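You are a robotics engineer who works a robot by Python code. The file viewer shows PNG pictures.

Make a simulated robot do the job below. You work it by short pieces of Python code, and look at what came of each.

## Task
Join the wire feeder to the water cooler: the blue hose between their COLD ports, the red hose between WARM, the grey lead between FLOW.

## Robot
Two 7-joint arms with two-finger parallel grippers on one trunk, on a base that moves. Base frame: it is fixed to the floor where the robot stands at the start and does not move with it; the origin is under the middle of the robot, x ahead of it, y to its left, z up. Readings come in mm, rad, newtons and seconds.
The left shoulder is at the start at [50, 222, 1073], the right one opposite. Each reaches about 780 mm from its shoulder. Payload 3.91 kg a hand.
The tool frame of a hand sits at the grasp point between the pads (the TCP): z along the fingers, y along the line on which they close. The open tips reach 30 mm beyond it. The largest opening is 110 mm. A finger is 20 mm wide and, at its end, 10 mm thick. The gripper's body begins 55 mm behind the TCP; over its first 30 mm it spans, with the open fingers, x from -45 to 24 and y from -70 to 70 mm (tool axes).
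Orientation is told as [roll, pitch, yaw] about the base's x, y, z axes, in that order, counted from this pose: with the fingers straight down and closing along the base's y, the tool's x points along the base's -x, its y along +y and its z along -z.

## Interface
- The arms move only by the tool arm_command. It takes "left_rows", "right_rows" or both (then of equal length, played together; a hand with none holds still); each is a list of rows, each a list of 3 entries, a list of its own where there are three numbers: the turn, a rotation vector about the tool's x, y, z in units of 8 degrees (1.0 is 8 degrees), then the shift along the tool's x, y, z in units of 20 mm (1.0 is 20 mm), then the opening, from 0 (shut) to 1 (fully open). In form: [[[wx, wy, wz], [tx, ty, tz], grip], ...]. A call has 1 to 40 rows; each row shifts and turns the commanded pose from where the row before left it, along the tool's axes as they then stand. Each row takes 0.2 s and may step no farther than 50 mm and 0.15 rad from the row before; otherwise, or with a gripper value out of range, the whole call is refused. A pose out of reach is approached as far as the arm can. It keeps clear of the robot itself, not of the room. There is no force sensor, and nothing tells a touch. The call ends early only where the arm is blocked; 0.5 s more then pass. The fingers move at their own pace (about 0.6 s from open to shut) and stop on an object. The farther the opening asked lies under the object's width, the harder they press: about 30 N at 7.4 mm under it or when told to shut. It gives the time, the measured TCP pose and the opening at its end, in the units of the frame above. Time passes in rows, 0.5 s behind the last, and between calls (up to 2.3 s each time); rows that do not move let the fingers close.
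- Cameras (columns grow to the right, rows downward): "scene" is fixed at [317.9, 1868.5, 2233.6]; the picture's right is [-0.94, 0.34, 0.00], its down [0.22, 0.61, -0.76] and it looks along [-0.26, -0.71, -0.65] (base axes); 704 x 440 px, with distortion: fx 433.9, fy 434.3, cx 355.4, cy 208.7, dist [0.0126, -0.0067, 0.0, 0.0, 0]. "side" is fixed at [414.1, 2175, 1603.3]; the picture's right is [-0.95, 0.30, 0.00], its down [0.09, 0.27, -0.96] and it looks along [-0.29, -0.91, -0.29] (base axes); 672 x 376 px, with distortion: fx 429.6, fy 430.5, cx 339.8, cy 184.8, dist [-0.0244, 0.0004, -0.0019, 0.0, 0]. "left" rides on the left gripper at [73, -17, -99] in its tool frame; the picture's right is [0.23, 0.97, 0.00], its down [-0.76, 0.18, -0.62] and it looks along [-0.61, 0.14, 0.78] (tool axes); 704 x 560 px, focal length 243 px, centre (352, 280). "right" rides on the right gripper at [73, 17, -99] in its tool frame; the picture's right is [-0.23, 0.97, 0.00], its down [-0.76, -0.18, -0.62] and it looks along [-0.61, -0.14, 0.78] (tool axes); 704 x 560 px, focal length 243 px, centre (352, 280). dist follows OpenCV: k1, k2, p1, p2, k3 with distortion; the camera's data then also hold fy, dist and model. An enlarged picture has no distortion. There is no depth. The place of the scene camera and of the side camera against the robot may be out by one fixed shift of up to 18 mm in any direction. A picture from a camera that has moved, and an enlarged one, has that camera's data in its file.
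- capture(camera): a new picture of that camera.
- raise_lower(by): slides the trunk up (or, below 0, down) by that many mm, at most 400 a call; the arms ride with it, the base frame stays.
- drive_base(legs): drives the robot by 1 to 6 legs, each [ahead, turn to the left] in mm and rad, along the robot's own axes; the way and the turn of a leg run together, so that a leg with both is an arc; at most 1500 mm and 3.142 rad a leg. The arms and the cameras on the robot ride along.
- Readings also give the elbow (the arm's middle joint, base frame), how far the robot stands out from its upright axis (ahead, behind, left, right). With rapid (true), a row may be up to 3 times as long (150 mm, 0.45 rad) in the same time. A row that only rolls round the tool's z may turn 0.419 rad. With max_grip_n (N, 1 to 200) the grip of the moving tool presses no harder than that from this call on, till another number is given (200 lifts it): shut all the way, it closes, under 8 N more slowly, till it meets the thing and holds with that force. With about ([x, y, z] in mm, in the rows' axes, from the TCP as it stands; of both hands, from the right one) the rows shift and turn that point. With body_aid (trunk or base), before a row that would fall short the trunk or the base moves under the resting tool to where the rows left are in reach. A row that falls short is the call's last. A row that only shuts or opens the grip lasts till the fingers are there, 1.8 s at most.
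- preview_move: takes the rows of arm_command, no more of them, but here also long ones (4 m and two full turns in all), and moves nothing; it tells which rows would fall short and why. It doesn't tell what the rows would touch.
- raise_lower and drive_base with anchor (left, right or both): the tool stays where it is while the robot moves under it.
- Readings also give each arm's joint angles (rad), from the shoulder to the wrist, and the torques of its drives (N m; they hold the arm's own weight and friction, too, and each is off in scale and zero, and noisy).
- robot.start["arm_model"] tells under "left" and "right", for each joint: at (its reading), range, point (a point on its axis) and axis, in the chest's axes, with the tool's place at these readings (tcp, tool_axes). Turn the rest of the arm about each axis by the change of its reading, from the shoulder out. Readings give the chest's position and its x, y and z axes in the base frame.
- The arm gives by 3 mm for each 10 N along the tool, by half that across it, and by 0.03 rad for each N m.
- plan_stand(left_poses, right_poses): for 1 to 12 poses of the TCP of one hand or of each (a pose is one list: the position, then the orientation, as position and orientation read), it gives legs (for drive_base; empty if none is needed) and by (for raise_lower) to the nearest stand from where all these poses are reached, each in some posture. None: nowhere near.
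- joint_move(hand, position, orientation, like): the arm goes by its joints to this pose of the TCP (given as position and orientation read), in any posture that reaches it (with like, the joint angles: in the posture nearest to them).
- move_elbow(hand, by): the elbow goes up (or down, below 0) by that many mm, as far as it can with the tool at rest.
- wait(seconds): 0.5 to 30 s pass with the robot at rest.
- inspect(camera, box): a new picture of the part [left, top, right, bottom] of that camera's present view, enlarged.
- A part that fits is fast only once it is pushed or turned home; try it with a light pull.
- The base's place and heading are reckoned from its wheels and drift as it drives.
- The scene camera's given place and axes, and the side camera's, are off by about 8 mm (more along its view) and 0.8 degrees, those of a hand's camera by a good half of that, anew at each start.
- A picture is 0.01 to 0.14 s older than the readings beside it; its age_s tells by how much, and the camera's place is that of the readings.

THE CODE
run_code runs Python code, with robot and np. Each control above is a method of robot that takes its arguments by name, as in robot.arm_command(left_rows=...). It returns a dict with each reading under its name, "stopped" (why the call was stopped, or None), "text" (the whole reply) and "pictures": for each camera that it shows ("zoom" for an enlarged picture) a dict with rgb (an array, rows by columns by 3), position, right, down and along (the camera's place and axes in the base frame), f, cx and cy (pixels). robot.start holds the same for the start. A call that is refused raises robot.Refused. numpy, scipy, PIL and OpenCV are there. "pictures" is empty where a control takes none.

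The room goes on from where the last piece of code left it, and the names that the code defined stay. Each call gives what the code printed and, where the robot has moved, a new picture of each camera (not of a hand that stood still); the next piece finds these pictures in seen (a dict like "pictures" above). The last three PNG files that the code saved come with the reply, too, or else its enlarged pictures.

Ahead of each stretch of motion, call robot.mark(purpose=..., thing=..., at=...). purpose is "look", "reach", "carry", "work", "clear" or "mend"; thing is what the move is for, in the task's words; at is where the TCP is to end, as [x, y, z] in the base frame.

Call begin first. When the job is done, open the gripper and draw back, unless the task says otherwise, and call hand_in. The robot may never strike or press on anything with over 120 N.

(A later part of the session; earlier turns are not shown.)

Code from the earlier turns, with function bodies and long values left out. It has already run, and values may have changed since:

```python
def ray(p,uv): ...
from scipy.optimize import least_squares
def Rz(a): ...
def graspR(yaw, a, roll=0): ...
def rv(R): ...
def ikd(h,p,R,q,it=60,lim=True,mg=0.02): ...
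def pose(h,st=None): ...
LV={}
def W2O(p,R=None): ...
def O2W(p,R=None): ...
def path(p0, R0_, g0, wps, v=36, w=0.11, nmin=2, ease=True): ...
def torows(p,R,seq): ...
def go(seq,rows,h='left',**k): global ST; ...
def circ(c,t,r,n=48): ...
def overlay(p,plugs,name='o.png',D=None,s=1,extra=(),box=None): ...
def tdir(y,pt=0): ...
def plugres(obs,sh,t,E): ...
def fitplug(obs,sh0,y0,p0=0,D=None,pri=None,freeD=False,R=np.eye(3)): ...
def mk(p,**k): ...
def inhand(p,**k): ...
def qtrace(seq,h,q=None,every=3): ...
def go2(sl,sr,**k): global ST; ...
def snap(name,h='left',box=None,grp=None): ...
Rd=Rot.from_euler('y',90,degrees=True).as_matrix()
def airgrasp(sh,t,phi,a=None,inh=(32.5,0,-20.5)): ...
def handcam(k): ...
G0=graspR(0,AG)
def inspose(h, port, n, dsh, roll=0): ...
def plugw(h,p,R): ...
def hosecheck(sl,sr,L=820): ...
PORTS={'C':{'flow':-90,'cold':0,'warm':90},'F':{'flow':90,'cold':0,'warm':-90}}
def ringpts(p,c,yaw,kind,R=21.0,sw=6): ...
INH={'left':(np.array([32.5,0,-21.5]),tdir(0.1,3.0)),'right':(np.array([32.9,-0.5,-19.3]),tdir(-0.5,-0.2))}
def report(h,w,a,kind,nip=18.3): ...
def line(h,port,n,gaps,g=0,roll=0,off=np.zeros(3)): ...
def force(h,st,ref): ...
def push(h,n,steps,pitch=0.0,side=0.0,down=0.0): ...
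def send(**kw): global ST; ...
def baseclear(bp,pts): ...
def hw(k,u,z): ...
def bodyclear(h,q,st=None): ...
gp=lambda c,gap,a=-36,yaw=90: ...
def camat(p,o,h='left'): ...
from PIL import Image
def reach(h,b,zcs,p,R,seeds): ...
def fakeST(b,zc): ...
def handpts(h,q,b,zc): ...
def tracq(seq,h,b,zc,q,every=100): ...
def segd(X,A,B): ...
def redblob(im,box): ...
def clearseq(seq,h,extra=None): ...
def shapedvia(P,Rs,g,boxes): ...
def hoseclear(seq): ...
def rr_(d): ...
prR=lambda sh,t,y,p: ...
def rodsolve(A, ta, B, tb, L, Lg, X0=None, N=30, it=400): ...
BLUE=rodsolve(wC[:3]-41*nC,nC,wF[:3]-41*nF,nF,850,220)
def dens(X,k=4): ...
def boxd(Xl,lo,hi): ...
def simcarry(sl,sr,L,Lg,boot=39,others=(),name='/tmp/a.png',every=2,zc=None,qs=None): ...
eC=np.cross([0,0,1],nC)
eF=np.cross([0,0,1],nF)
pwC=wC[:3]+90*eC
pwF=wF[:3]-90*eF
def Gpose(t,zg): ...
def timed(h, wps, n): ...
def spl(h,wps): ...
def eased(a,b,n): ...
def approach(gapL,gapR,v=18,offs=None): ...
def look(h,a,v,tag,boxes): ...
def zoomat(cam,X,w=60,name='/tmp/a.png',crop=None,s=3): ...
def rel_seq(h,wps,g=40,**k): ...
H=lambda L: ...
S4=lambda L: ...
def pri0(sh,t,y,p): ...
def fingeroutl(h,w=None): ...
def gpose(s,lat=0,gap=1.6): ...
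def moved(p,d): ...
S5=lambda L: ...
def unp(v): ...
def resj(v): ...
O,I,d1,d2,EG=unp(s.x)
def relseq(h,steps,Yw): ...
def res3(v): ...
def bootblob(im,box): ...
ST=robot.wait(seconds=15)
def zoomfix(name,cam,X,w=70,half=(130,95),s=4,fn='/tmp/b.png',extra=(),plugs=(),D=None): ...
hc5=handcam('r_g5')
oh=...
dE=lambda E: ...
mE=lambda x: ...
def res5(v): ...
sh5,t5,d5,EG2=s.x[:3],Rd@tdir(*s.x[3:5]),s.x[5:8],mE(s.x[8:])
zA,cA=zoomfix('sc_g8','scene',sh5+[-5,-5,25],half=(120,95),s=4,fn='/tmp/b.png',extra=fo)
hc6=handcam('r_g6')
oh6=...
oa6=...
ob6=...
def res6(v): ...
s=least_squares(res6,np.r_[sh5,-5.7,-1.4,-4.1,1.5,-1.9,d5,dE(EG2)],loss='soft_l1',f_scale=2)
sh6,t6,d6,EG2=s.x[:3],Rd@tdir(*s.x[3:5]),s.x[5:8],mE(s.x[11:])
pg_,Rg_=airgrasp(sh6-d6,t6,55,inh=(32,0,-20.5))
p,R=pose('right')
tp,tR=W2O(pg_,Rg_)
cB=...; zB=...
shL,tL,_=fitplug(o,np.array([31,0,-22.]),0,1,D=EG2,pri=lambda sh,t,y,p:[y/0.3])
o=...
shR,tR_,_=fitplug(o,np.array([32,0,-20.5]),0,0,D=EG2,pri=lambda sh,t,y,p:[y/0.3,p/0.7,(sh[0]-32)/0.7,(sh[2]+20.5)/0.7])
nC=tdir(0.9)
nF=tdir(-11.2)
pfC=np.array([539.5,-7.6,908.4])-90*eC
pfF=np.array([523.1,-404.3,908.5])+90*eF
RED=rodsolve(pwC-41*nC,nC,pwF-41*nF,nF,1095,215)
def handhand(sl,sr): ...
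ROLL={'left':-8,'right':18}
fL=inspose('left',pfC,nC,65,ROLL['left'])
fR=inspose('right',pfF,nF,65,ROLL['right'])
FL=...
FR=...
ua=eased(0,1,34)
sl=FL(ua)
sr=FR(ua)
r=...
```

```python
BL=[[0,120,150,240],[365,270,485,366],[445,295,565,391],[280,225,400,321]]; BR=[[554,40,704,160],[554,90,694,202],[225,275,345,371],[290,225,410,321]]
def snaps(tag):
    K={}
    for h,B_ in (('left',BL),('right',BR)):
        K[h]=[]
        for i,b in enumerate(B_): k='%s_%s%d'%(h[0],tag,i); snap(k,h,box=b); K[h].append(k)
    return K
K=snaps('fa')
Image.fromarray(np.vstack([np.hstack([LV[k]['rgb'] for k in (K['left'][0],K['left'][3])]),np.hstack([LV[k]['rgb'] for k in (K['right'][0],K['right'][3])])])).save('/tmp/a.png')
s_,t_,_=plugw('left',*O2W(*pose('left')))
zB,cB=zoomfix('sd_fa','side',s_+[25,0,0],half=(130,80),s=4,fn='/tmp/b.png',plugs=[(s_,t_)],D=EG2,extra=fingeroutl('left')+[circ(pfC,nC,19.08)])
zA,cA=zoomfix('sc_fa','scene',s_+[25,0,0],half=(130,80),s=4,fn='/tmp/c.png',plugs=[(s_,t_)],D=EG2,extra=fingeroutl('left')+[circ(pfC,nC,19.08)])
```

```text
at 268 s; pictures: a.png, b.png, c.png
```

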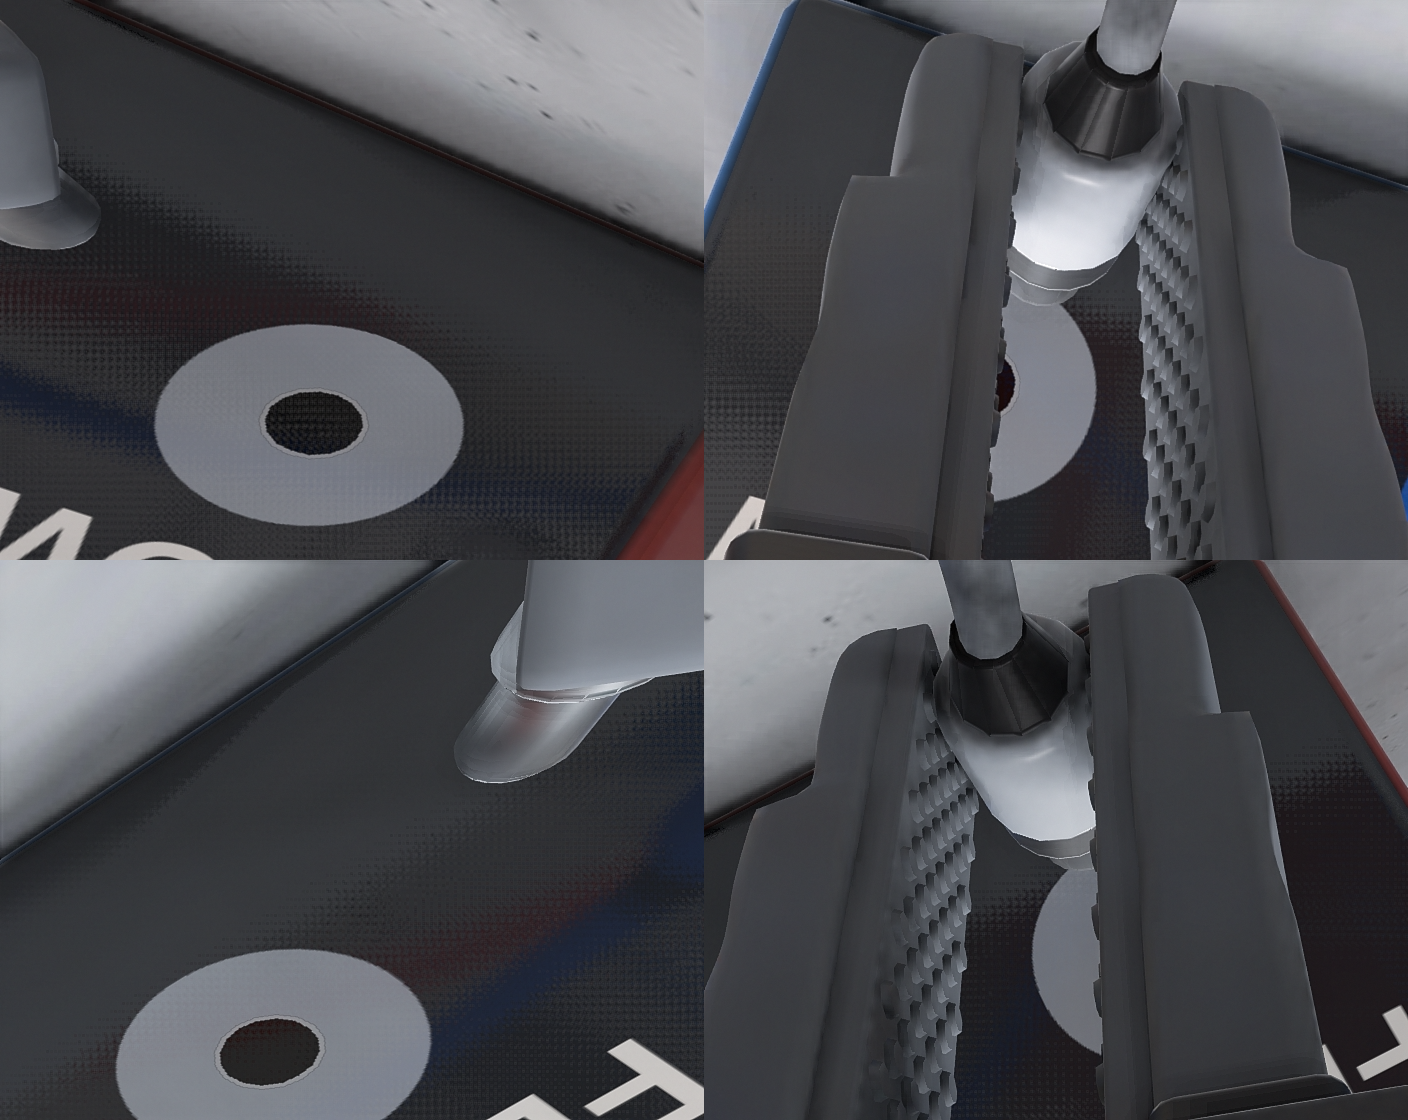

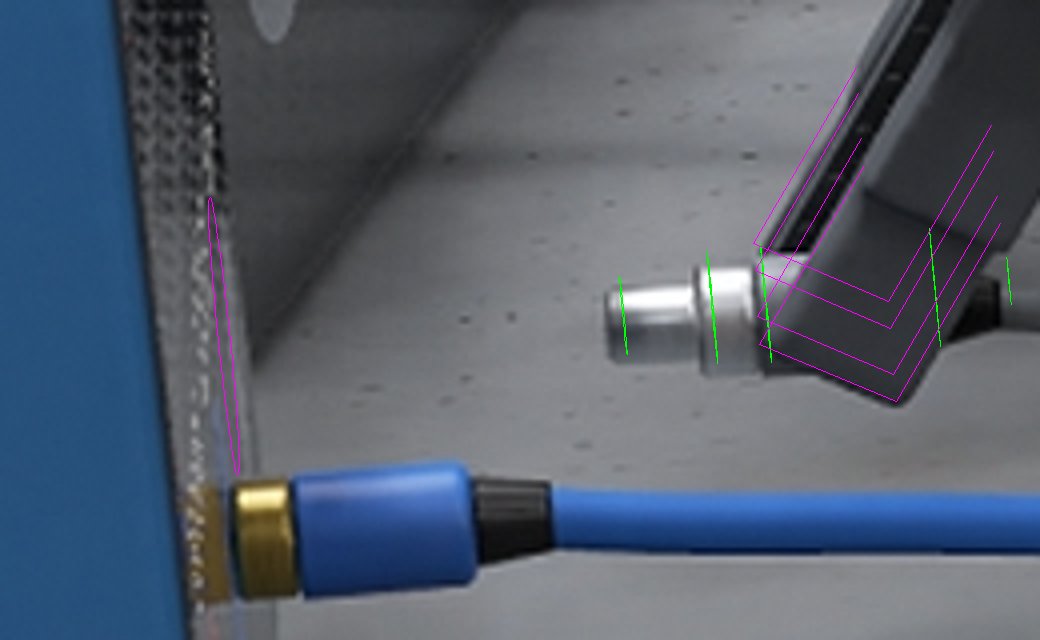

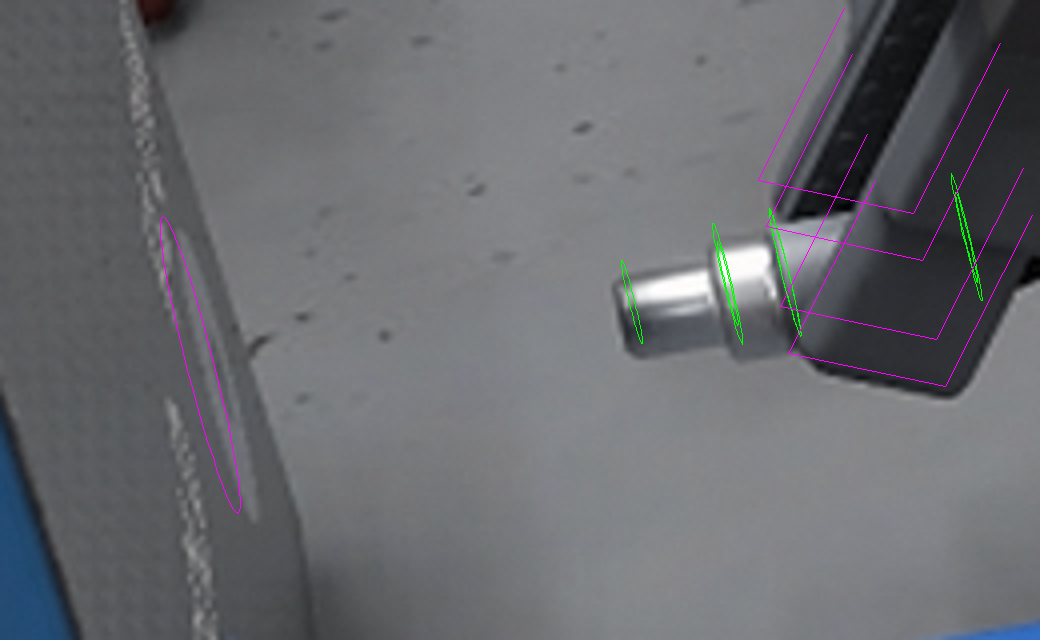

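```python
YAW={'C':0.9,'F':-11.2}
def ringdata(cams,cen,sw):
    data=[]
    for p in cams:
        for a in 'CF':
            n=tdir(YAW[a]); ey=np.cross([0,0,1],n)
            for kind,off in PORTS[a].items():
                uv=ringpts(p,cen[a]+off*ey,YAW[a],kind,19.08,sw)
                if len(uv)>=5: data.append((np.array(p['position']),a,kind,off,np.array([ray(p,u)[1] for u in uv])))
    return data
def ringres(data,cen,d):
    r=[]
    for o,a,kind,off,D_ in data:
        n=tdir(YAW[a]); c=cen[a]+off*np.cross([0,0,1],n); o=o+d; X=o+D_*(((c-o)@n)/(D_@n))[:,None]; r+=list((np.linalg.norm(X-c,axis=1)-19.08)/0.15*min(1,(25/len(D_))**0.5))
    return r
def jointfit(K,own=None,cross=None,cen0=None,freeplug=True):
    cams={h:[handcam(k) for k in K[h]] for h in K}; PR={h:O2W(*pose(h)) for h in K}
    ang=lambda t:np.degrees([np.arctan2(t[1],t[0]),np.arcsin(t[2])])
    v=np.r_[cen0['C'],cen0['F'],0,0,0,INH['left'][0],ang(INH['left'][1]),INH['right'][0],ang(INH['right'][1])]; v0=v.copy()
    def un(v): return {'C':v[:3],'F':v[3:6]},{'left':np.zeros(3),'right':v[6:9]},{'left':(v[9:12],tdir(v[12],v[13])),'right':(v[14:17],tdir(v[17],v[18]))}
    for sw in (7,4,2.5):
        cen,d,_=un(v); data={h:ringdata([moved(p,d[h]) for p in cams[h]],cen,sw) for h in K}; dd={h:d[h].copy() for h in K}
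        def res(w):
            cen,d,ih=un(w); r=[]
            for h in K:
                r+=ringres(data[h],cen,d[h]-dd[h])
                G=PR[h][1]@G0.T; sh,t=PR[h][0]+d[h]+G@ih[h][0],G@ih[h][1]; g='right' if h=='left' else 'left'
                if own: r+=list(np.array(plugres(mk(moved(cams[h][-1],d[h]),**own[h]),sh,t,EG2))/0.3)
                if cross and h in cross: r+=list(np.array(plugres(mk(moved(cams[g][0],d[g]),**cross[h]),sh,t,EG2))/0.4)
            sg=[1,0.4,1,0.4,1.2]*2 if freeplug else [1e-3]*10
            return np.r_[r,(w[9:]-v0[9:])/sg,w[6:9]/3,(w[3:6]-w[:3]-(v0[3:6]-v0[:3]))/1.5]
        s=least_squares(res,v,loss='cauchy',f_scale=2); v=s.x
    cen,d,ih=un(v); print('C',cen['C'],'F',cen['F'],'dR',d['right'],'cost',round(s.cost,1),{h:[(x[1],x[2],len(x[4])) for x in data[h]] for h in K})
    print('in hand',np.round(v[9:14],2).tolist(),np.round(v[14:],2).tolist())
    return cen,d,ih
def state(cen,d):
    out={}
    for h,a in (('left','C'),('right','F')):
        w=np.r_[cen[a]-d[h],YAW[a]]; out[h]=report(h,w,a,'flow',11.7)
    return out
sub=lambda L,o:[(u[0]-o[0],u[1]-o[1]) for u in L]
own={'left':{k:sub(v,(704,0)) for k,v in dict(f_col=[(1062,270),(1030,262),(1095,266)],f_ring=[(1052,290),(1020,281),(1090,286)],f_nip=[(1040,305),(1020,300),(1065,299)],r_boot=[(1125,86),(1098,76),(1152,76)],f_boot=[(1110,158),(1080,152),(1140,150),(1045,103),(1162,128)]).items()},
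     'right':{k:sub(v,(704,560)) for k,v in dict(f_col=[(1045,840),(1070,839)],f_ring=[(1060,858),(1080,856),(1035,852)],f_nip=[(1080,870),(1060,866)],r_boot=[(992,666),(968,661),(1014,654)],f_boot=[(990,735),(1022,735),(965,722),(1050,719),(1067,692)]).items()}}
cross={'left':{k:sub(v,(0,560)) for k,v in dict(f_nip=[(490,782),(520,779),(460,768),(545,768)],s_nip=[(470,718),(490,690),(595,725),(610,702)]).items()},'right':dict(f_nip=[(60,249),(90,237),(100,212),(30,246)],s_nip=[(75,180),(5,237)])}
INH['left']=(np.array([32.4,0,-23.0]),tdir(0.2,1.8)); INH['right']=(np.array([32.3,-0.1,-20.0]),tdir(-0.2,0))
cen0={'C':np.array([539.5,-7.6,908.4]),'F':np.array([523.1,-404.3,908.5])}
cen,d,ih=jointfit(K,own,None,cen0); cen,d,ih=jointfit(K,own,cross,cen0)
INH.update(ih); PT=state(cen,d)
ims=[]
for h,g,i in (('left','right',0),('left','left',3),('right','left',0),('right','right',3)):
    s_,t_,_=plugw(h,*O2W(*pose(h))); port,n=PT[h]
    overlay(moved(handcam(K[g][i]),d[g]-d[h]),[(s_,t_)],'/tmp/o.png',EG2,1,extra=[circ(port,n,6.0),circ(port,n,19.08)]); ims.append(np.array(Image.open('/tmp/o.png')))
Image.fromarray(np.vstack([np.hstack(ims[:2]),np.hstack(ims[2:])])).save('/tmp/a.png')
import os; os.remove('/tmp/o.png')
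```

```text
C [539.9  -7.3 908.3] F [ 523.9 -403.6  908.6] dR [ 0.6 -0.1  1.1] cost 59.2 {'left': [('F', 'flow', 72), ('C', 'cold', 48), ('C', 'warm', 43), ('C', 'flow', 24)], 'right': [('C', 'flow', 48), ('C', 'flow', 72), ('F', 'cold', 10), ('F', 'flow', 20)]}
in hand [32.53, -0.17, -22.2, 0.2, 1.98] [32.59, -0.04, -19.54, -0.3, -0.09]
C [539.9  -7.3 908.3] F [ 523.8 -403.5  908.6] dR [ 0.7 -0.1  1.1] cost 62.4 {'left': [('F', 'flow', 72), ('C', 'cold', 48), ('C', 'warm', 43), ('C', 'flow', 24)], 'right': [('C', 'flow', 48), ('C', 'flow', 72), ('F', 'cold', 10), ('F', 'flow', 20)]}
in hand [33.32, -0.13, -22.5, 0.14, 2.13] [33.2, -0.23, -19.9, -0.4, -0.21]
left tip - port (in, left, up) [-49.28, 2.54, -1.86] shoulder gap 60.97 angle [0.1, 2.2]
right tip - port (in, left, up) [-54.18, -0.96, -0.12] shoulder gap 65.88 angle [-0.2, -0.4]
at 268 s; pictures: a.png
```

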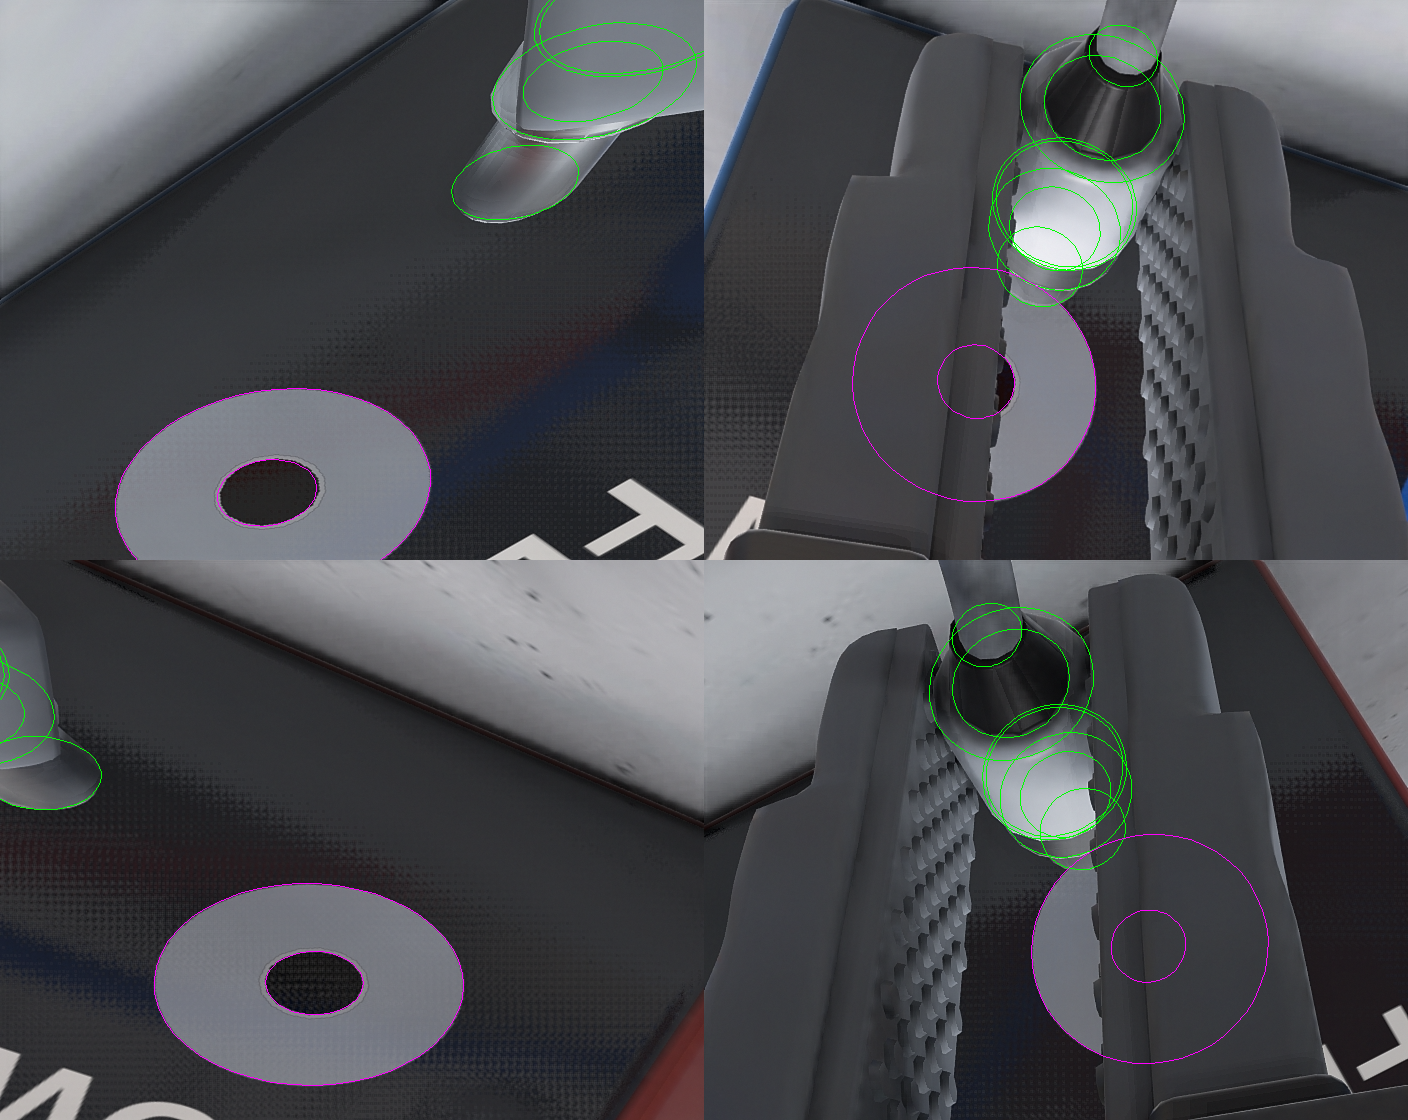

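```python
portC,nC=PT['left']; portF,nF=PT['right']
sl,sr=approach(17,17,v=17); print(len(sl),len(sr))
robot.mark(purpose='carry',thing='grey lead plugs to the FLOW ports',at=[round(float(x)) for x in sl[-1][0]])
go2(sl,sr)
```

```text
5 5
t 269.4 stopped None | pos [489.5, -97.6, 933.0] ori [-0.157, -0.517, 0.094] w 15.3 | q [1.464, -0.208, -1.972, 1.272, 1.011, -1.253, 2.079] elbow [442.8, 185.9, 1204.3] | base [81.5, 159.7, -0.326] chest [77.7, 156.2, 1242.9]
   err [1.9 1.1 1.2] [0.003, -0.001, 0.006] world [493.7 -93.5 933. ]
t 269.4 stopped None | pos [485.3, -316.1, 925.6] ori [0.367, -0.538, -0.388] w 15.4 | q [1.129, 1.096, -1.504, 1.511, -1.607, 0.604, -2.838] elbow [104.1, -356.0, 1182.9] | base [81.5, 159.7, -0.326] chest [77.7, 156.2, 1242.9]
   err [ 0.  -0.6 -0.7] [-0.002, -0.004, -0.004] world [ 490.1 -312.   925.6]
at 269 s; pictures: scene, right, left, side
```

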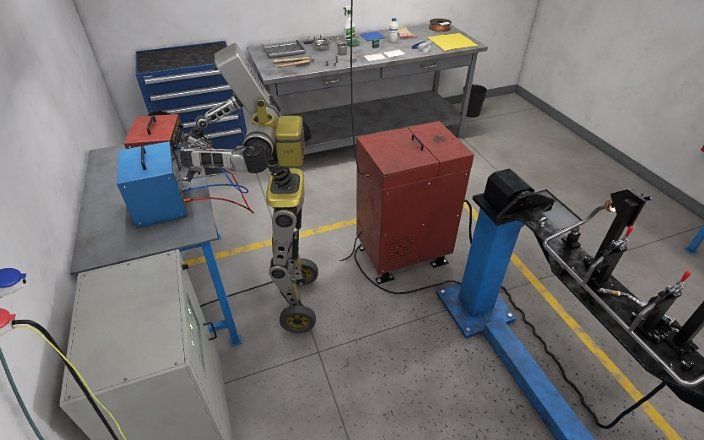

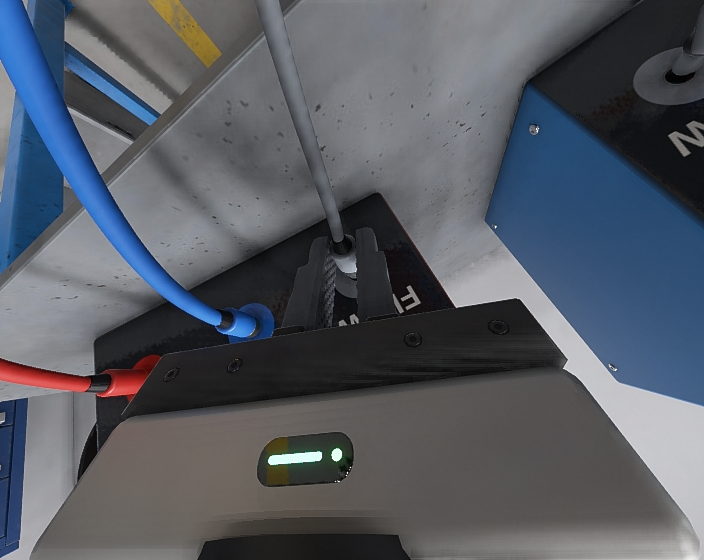

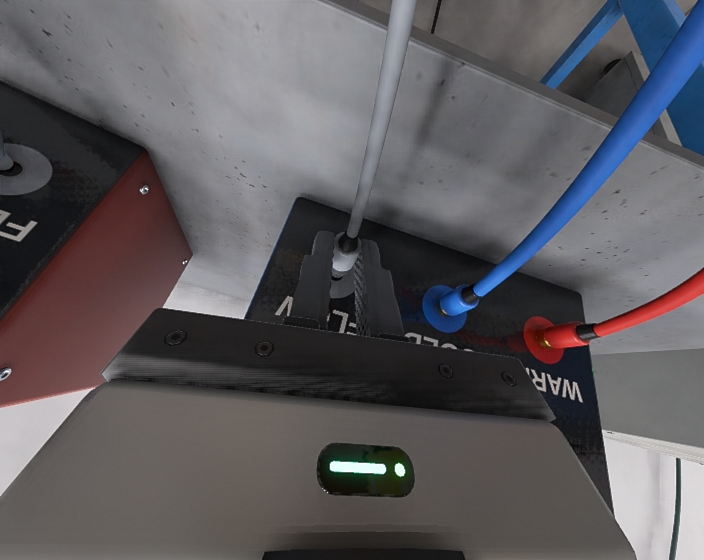

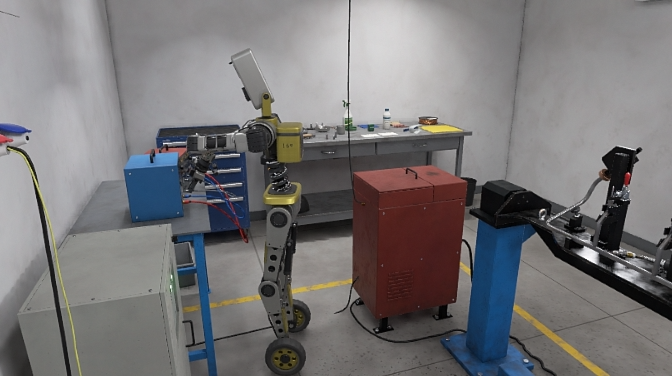

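```python
BL=[[0,115,120,211],[390,260,510,356],[490,290,610,386],[280,225,400,321]]; BR=[[584,25,704,121],[60,310,200,422],[190,275,310,371],[290,225,410,321]]
def check(tag,freeplug=False):
    global K,cen,d,PT,portC,nC,portF,nF
    K=snaps(tag); cen,d,ih=jointfit(K,None,None,cen,freeplug=False); PT=state(cen,d); portC,nC=PT['left']; portF,nF=PT['right']
    ims=[]
    for h,g,i in (('left','right',0),('left','left',3),('right','left',0),('right','right',3)):
        s_,t_,_=plugw(h,*O2W(*pose(h))); port,n=PT[h]
        overlay(moved(handcam(K[g][i]),d[g]-d[h]),[(s_,t_)],'/tmp/o.png',{x:EG2[x] for x in ('nip','ring')},1,extra=[circ(port,n,6.0),circ(port,n,19.08)]); ims.append(np.array(Image.open('/tmp/o.png')))
    os.remove('/tmp/o.png'); Image.fromarray(np.vstack([np.hstack(ims[:2]),np.hstack(ims[2:])])).save('/tmp/a.png')
check('fb')
```

```text
C [540.9  -6.6 910.4] F [ 525.2 -402.7  910.3] dR [1.5 1.1 3.4] cost 182.6 {'left': [('F', 'flow', 39), ('C', 'cold', 58), ('C', 'warm', 62), ('C', 'flow', 14)], 'right': [('C', 'flow', 42), ('F', 'warm', 23), ('F', 'cold', 41), ('F', 'flow', 14)]}
in hand [33.32, -0.13, -22.5, 0.14, 2.13] [33.2, -0.23, -19.9, -0.4, -0.21]
left tip - port (in, left, up) [-4.34, 0.64, -0.88] shoulder gap 16.04 angle [0.3, 0.0]
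right tip - port (in, left, up) [-5.65, -0.57, 0.01] shoulder gap 17.35 angle [-0.2, 0.2]
at 270 s; pictures: a.png
```

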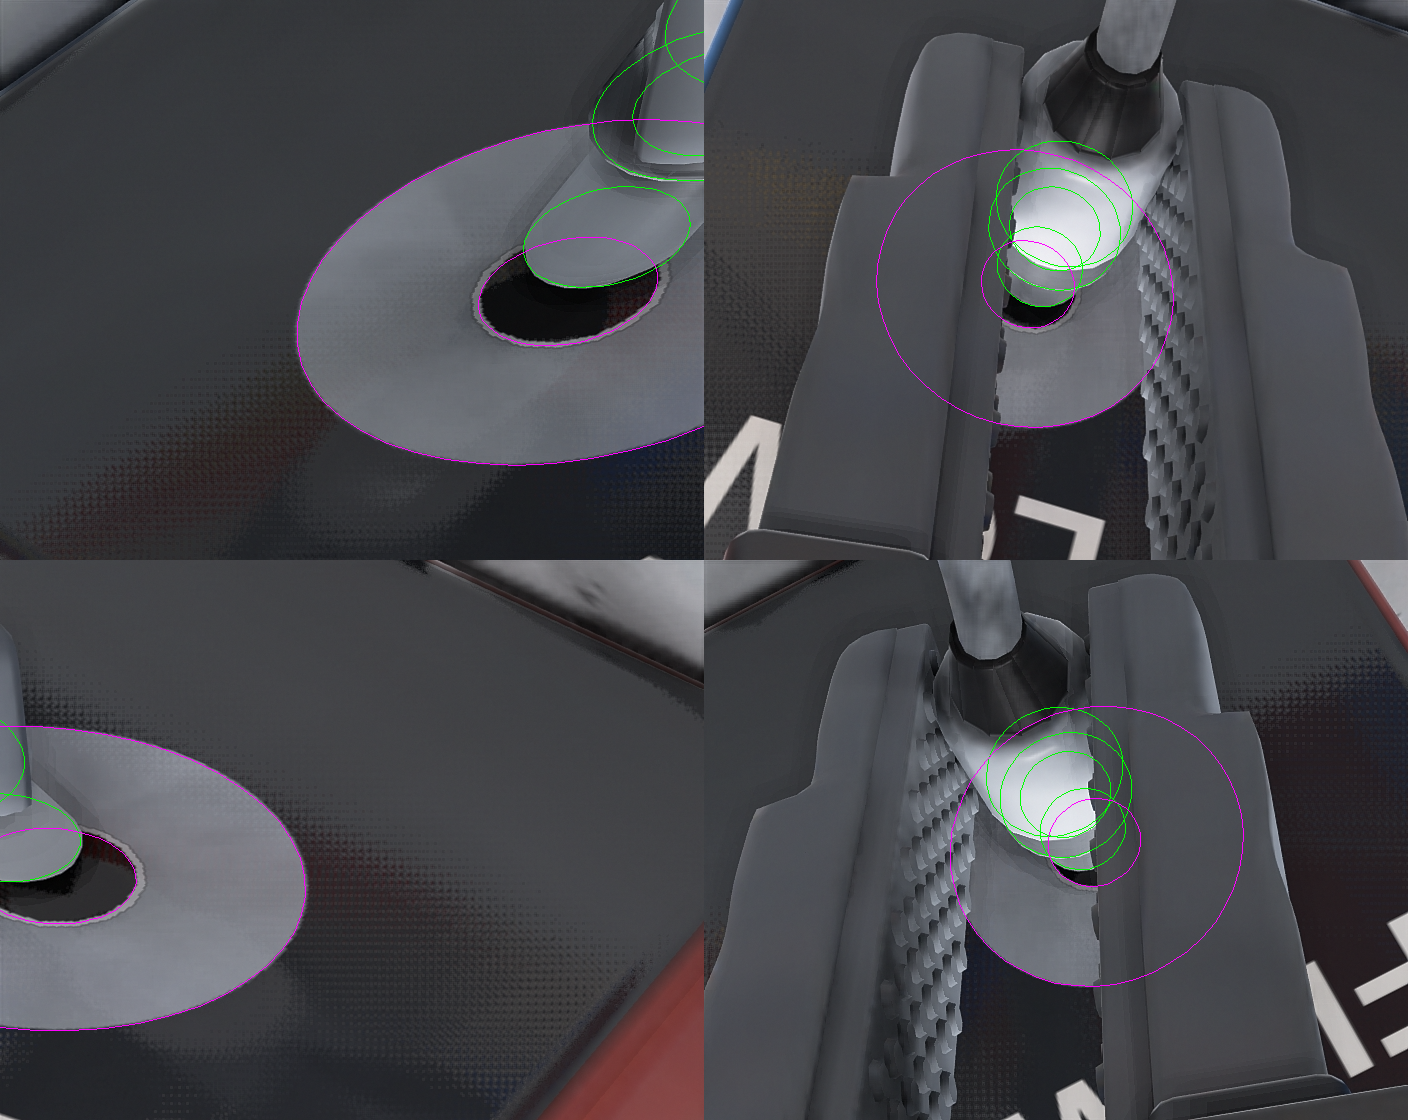

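```python
REF=dict(ST)
gaps=[15,14,12,10,8,6]
robot.mark(purpose='work',thing='grey lead plugs into the FLOW ports',at=[round(float(x),1) for x in line('left',portC,nC,[1],roll=-8)[0][0]])
go2(line('left',portC,nC,gaps,roll=ROLL['left']),line('right',portF,nF,gaps,roll=ROLL['right']))
check('fc'); print(force('left',ST,REF),force('right',ST,REF))
```

```text
t 271.4 stopped None | pos [495.0, -99.3, 933.0] ori [-0.167, -0.508, 0.089] w 15.4 | q [1.464, -0.194, -1.963, 1.262, 1.014, -1.234, 2.051] elbow [444.3, 190.9, 1206.5] | base [81.4, 159.8, -0.326] chest [77.1, 157.1, 1243.1]
   err [-4.6 -1.5 -0.9] [-0.006, 0.008, -0.004] world [499.2 -95.2 933. ]
t 271.4 stopped None | pos [493.7, -318.7, 927.7] ori [0.366, -0.532, -0.379] w 15.4 | q [1.134, 1.061, -1.494, 1.459, -1.576, 0.625, -2.88] elbow [116.0, -353.2, 1176.4] | base [81.4, 159.8, -0.326] chest [77.1, 157.1, 1243.1]
   err [-2.9 -0.7  1.9] [-0.0, 0.002, 0.005] world [ 498.5 -314.6  927.7]
C [539.7  -8.2 908.6] F [ 523.5 -404.8  908.8] dR [ 0.9 -0.1 -0. ] cost 155.4 {'left': [('F', 'flow', 28), ('C', 'cold', 51), ('C', 'warm', 61), ('C', 'flow', 15)], 'right': [('C', 'flow', 36), ('F', 'warm', 37), ('F', 'cold', 42), ('F', 'flow', 9)]}
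in hand [33.32, -0.13, -22.5, 0.14, 2.13] [33.2, -0.23, -19.9, -0.4, -0.21]
left tip - port (in, left, up) [2.13, -0.16, 0.61] shoulder gap 9.57 angle [-0.2, -0.4]
right tip - port (in, left, up) [3.8, 0.1, 0.02] shoulder gap 7.9 angle [0.3, -0.1]
[ 5.7 -1.7  0.4] [ 5.6 -0.  -0.7]
at 272 s; pictures: scene, right, left, side, a.png
```

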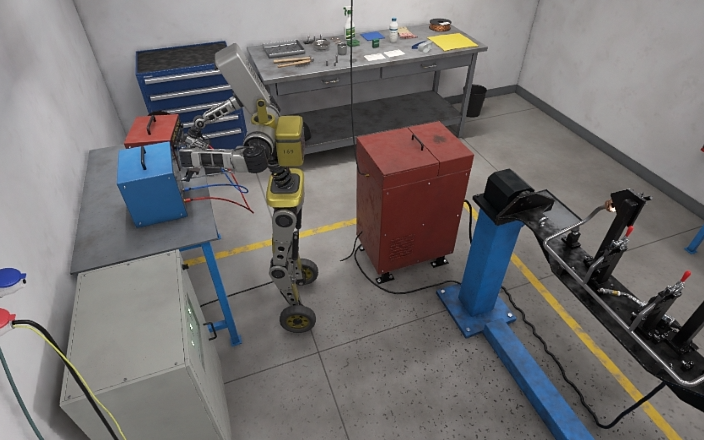

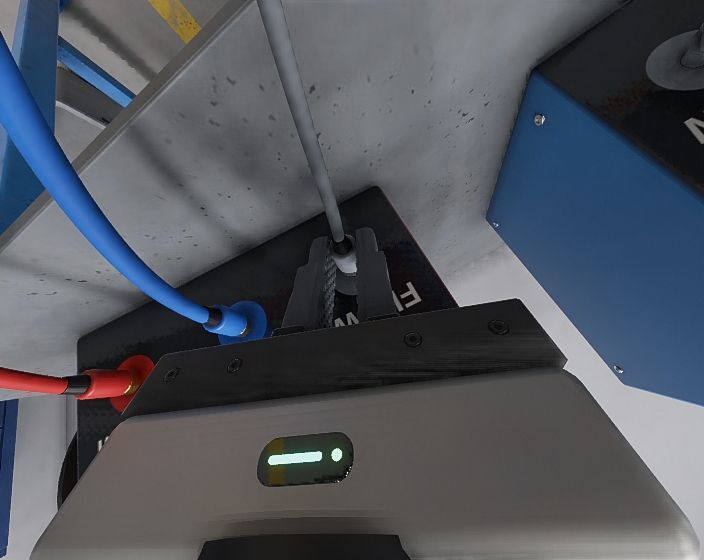

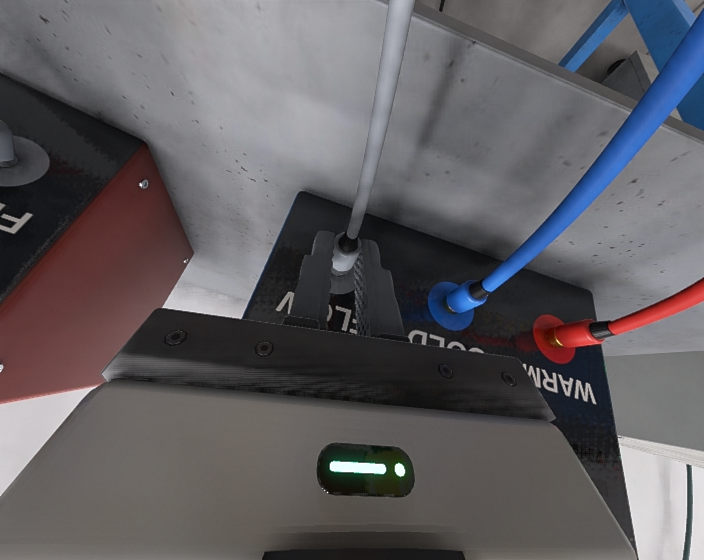

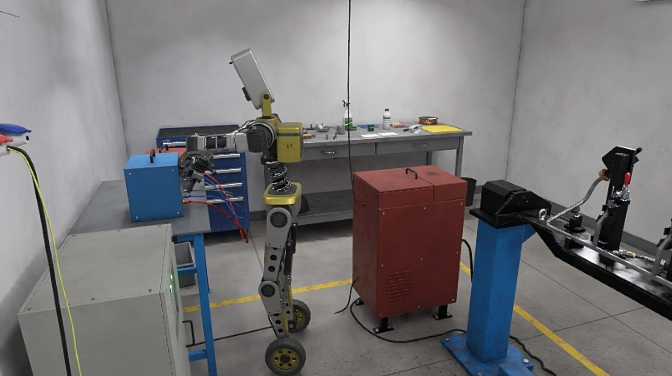

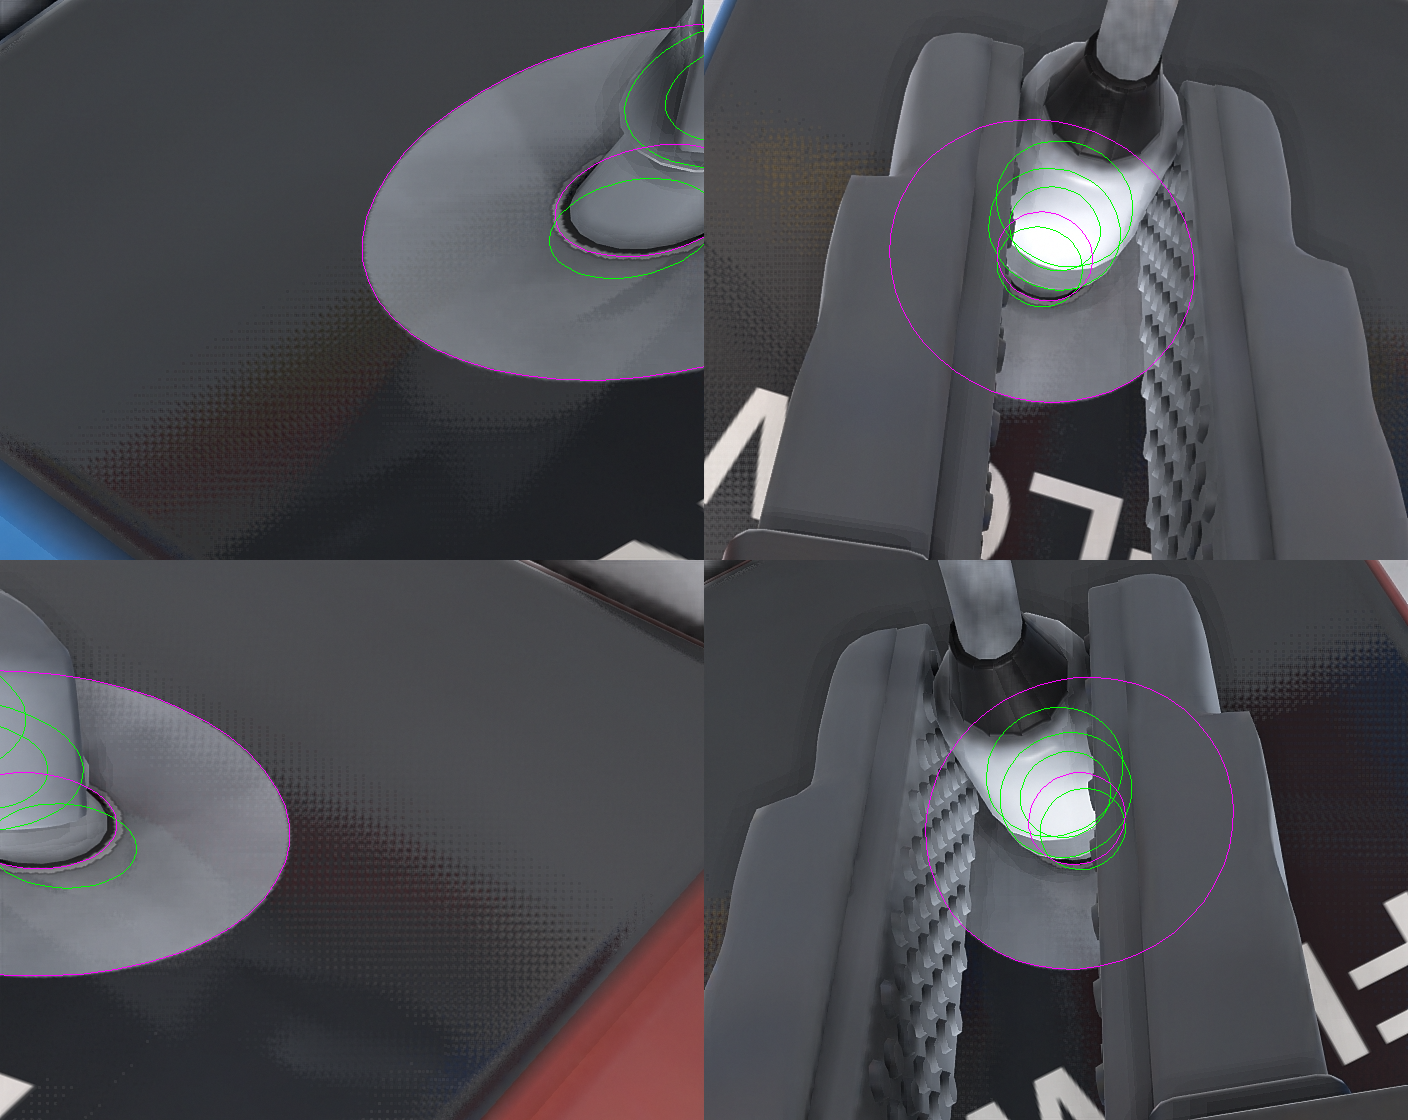

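```python
nF=tdir(-11.2); nC=tdir(0.9)
send(left_rows=push('left',nC,[4,4,4,3,2,1.5],pitch=0.05,side=0.03,down=-0.04),right_rows=push('right',nF,[4,4,4,3,2,1],pitch=0.05,down=-0.04))
check('fd'); print(force('left',ST,REF),force('right',ST,REF))
zoomat('side',portC-20*nC+[0,45,0],name='/tmp/b.png',crop=160); zoomat('scene',portF-20*nF-[0,45,0],name='/tmp/c.png',crop=160)
```

```text
t 273.0 stopped None | pos [505.5, -98.4, 933.0] ori [-0.161, -0.505, 0.081] w 15.3 | q [1.456, -0.187, -1.958, 1.222, 1.025, -1.213, 2.0] elbow [445.5, 189.4, 1201.1] | base [81.3, 159.8, -0.328] chest [74.2, 157.4, 1243.2]
   left moved along 10.51 [10.5  0.9  0. ] dF [12.8 -4.6 -3.5] tq [12.15, 5.37, 3.2, -6.92, -3.16, -0.62, -0.12]
t 273.0 stopped None | pos [503.4, -318.9, 927.1] ori [0.364, -0.525, -0.377] w 15.4 | q [1.138, 1.023, -1.485, 1.403, -1.552, 0.651, -2.909] elbow [127.3, -351.4, 1174.3] | base [81.3, 159.8, -0.328] chest [74.2, 157.4, 1243.2]
   right moved along 9.55 [ 9.7 -0.2 -0.6] dF [24.2 -5.1 -3.8] tq [17.62, -1.65, 11.82, -1.9, -0.61, -4.65, 0.01]
C [541.4  -7.7 908.8] F [ 525.6 -404.1  908.8] dR [-0.  -0.5  1. ] cost 180.0 {'left': [('F', 'flow', 28), ('C', 'cold', 57), ('C', 'warm', 61), ('C', 'flow', 13)], 'right': [('C', 'flow', 26), ('F', 'warm', 55), ('F', 'cold', 37), ('F', 'flow', 9)]}
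in hand [33.32, -0.13, -22.5, 0.14, 2.13] [33.2, -0.23, -19.9, -0.4, -0.21]
left tip - port (in, left, up) [10.86, -0.01, 0.24] shoulder gap 0.84 angle [-0.5, -0.6]
right tip - port (in, left, up) [10.44, 0.16, 0.05] shoulder gap 1.26 angle [0.3, -0.5]
[18.5 -6.2 -3.2] [29.8 -5.2 -4.5]
at 273 s; pictures: scene, right, left, side, a.png, b.png, c.png
```

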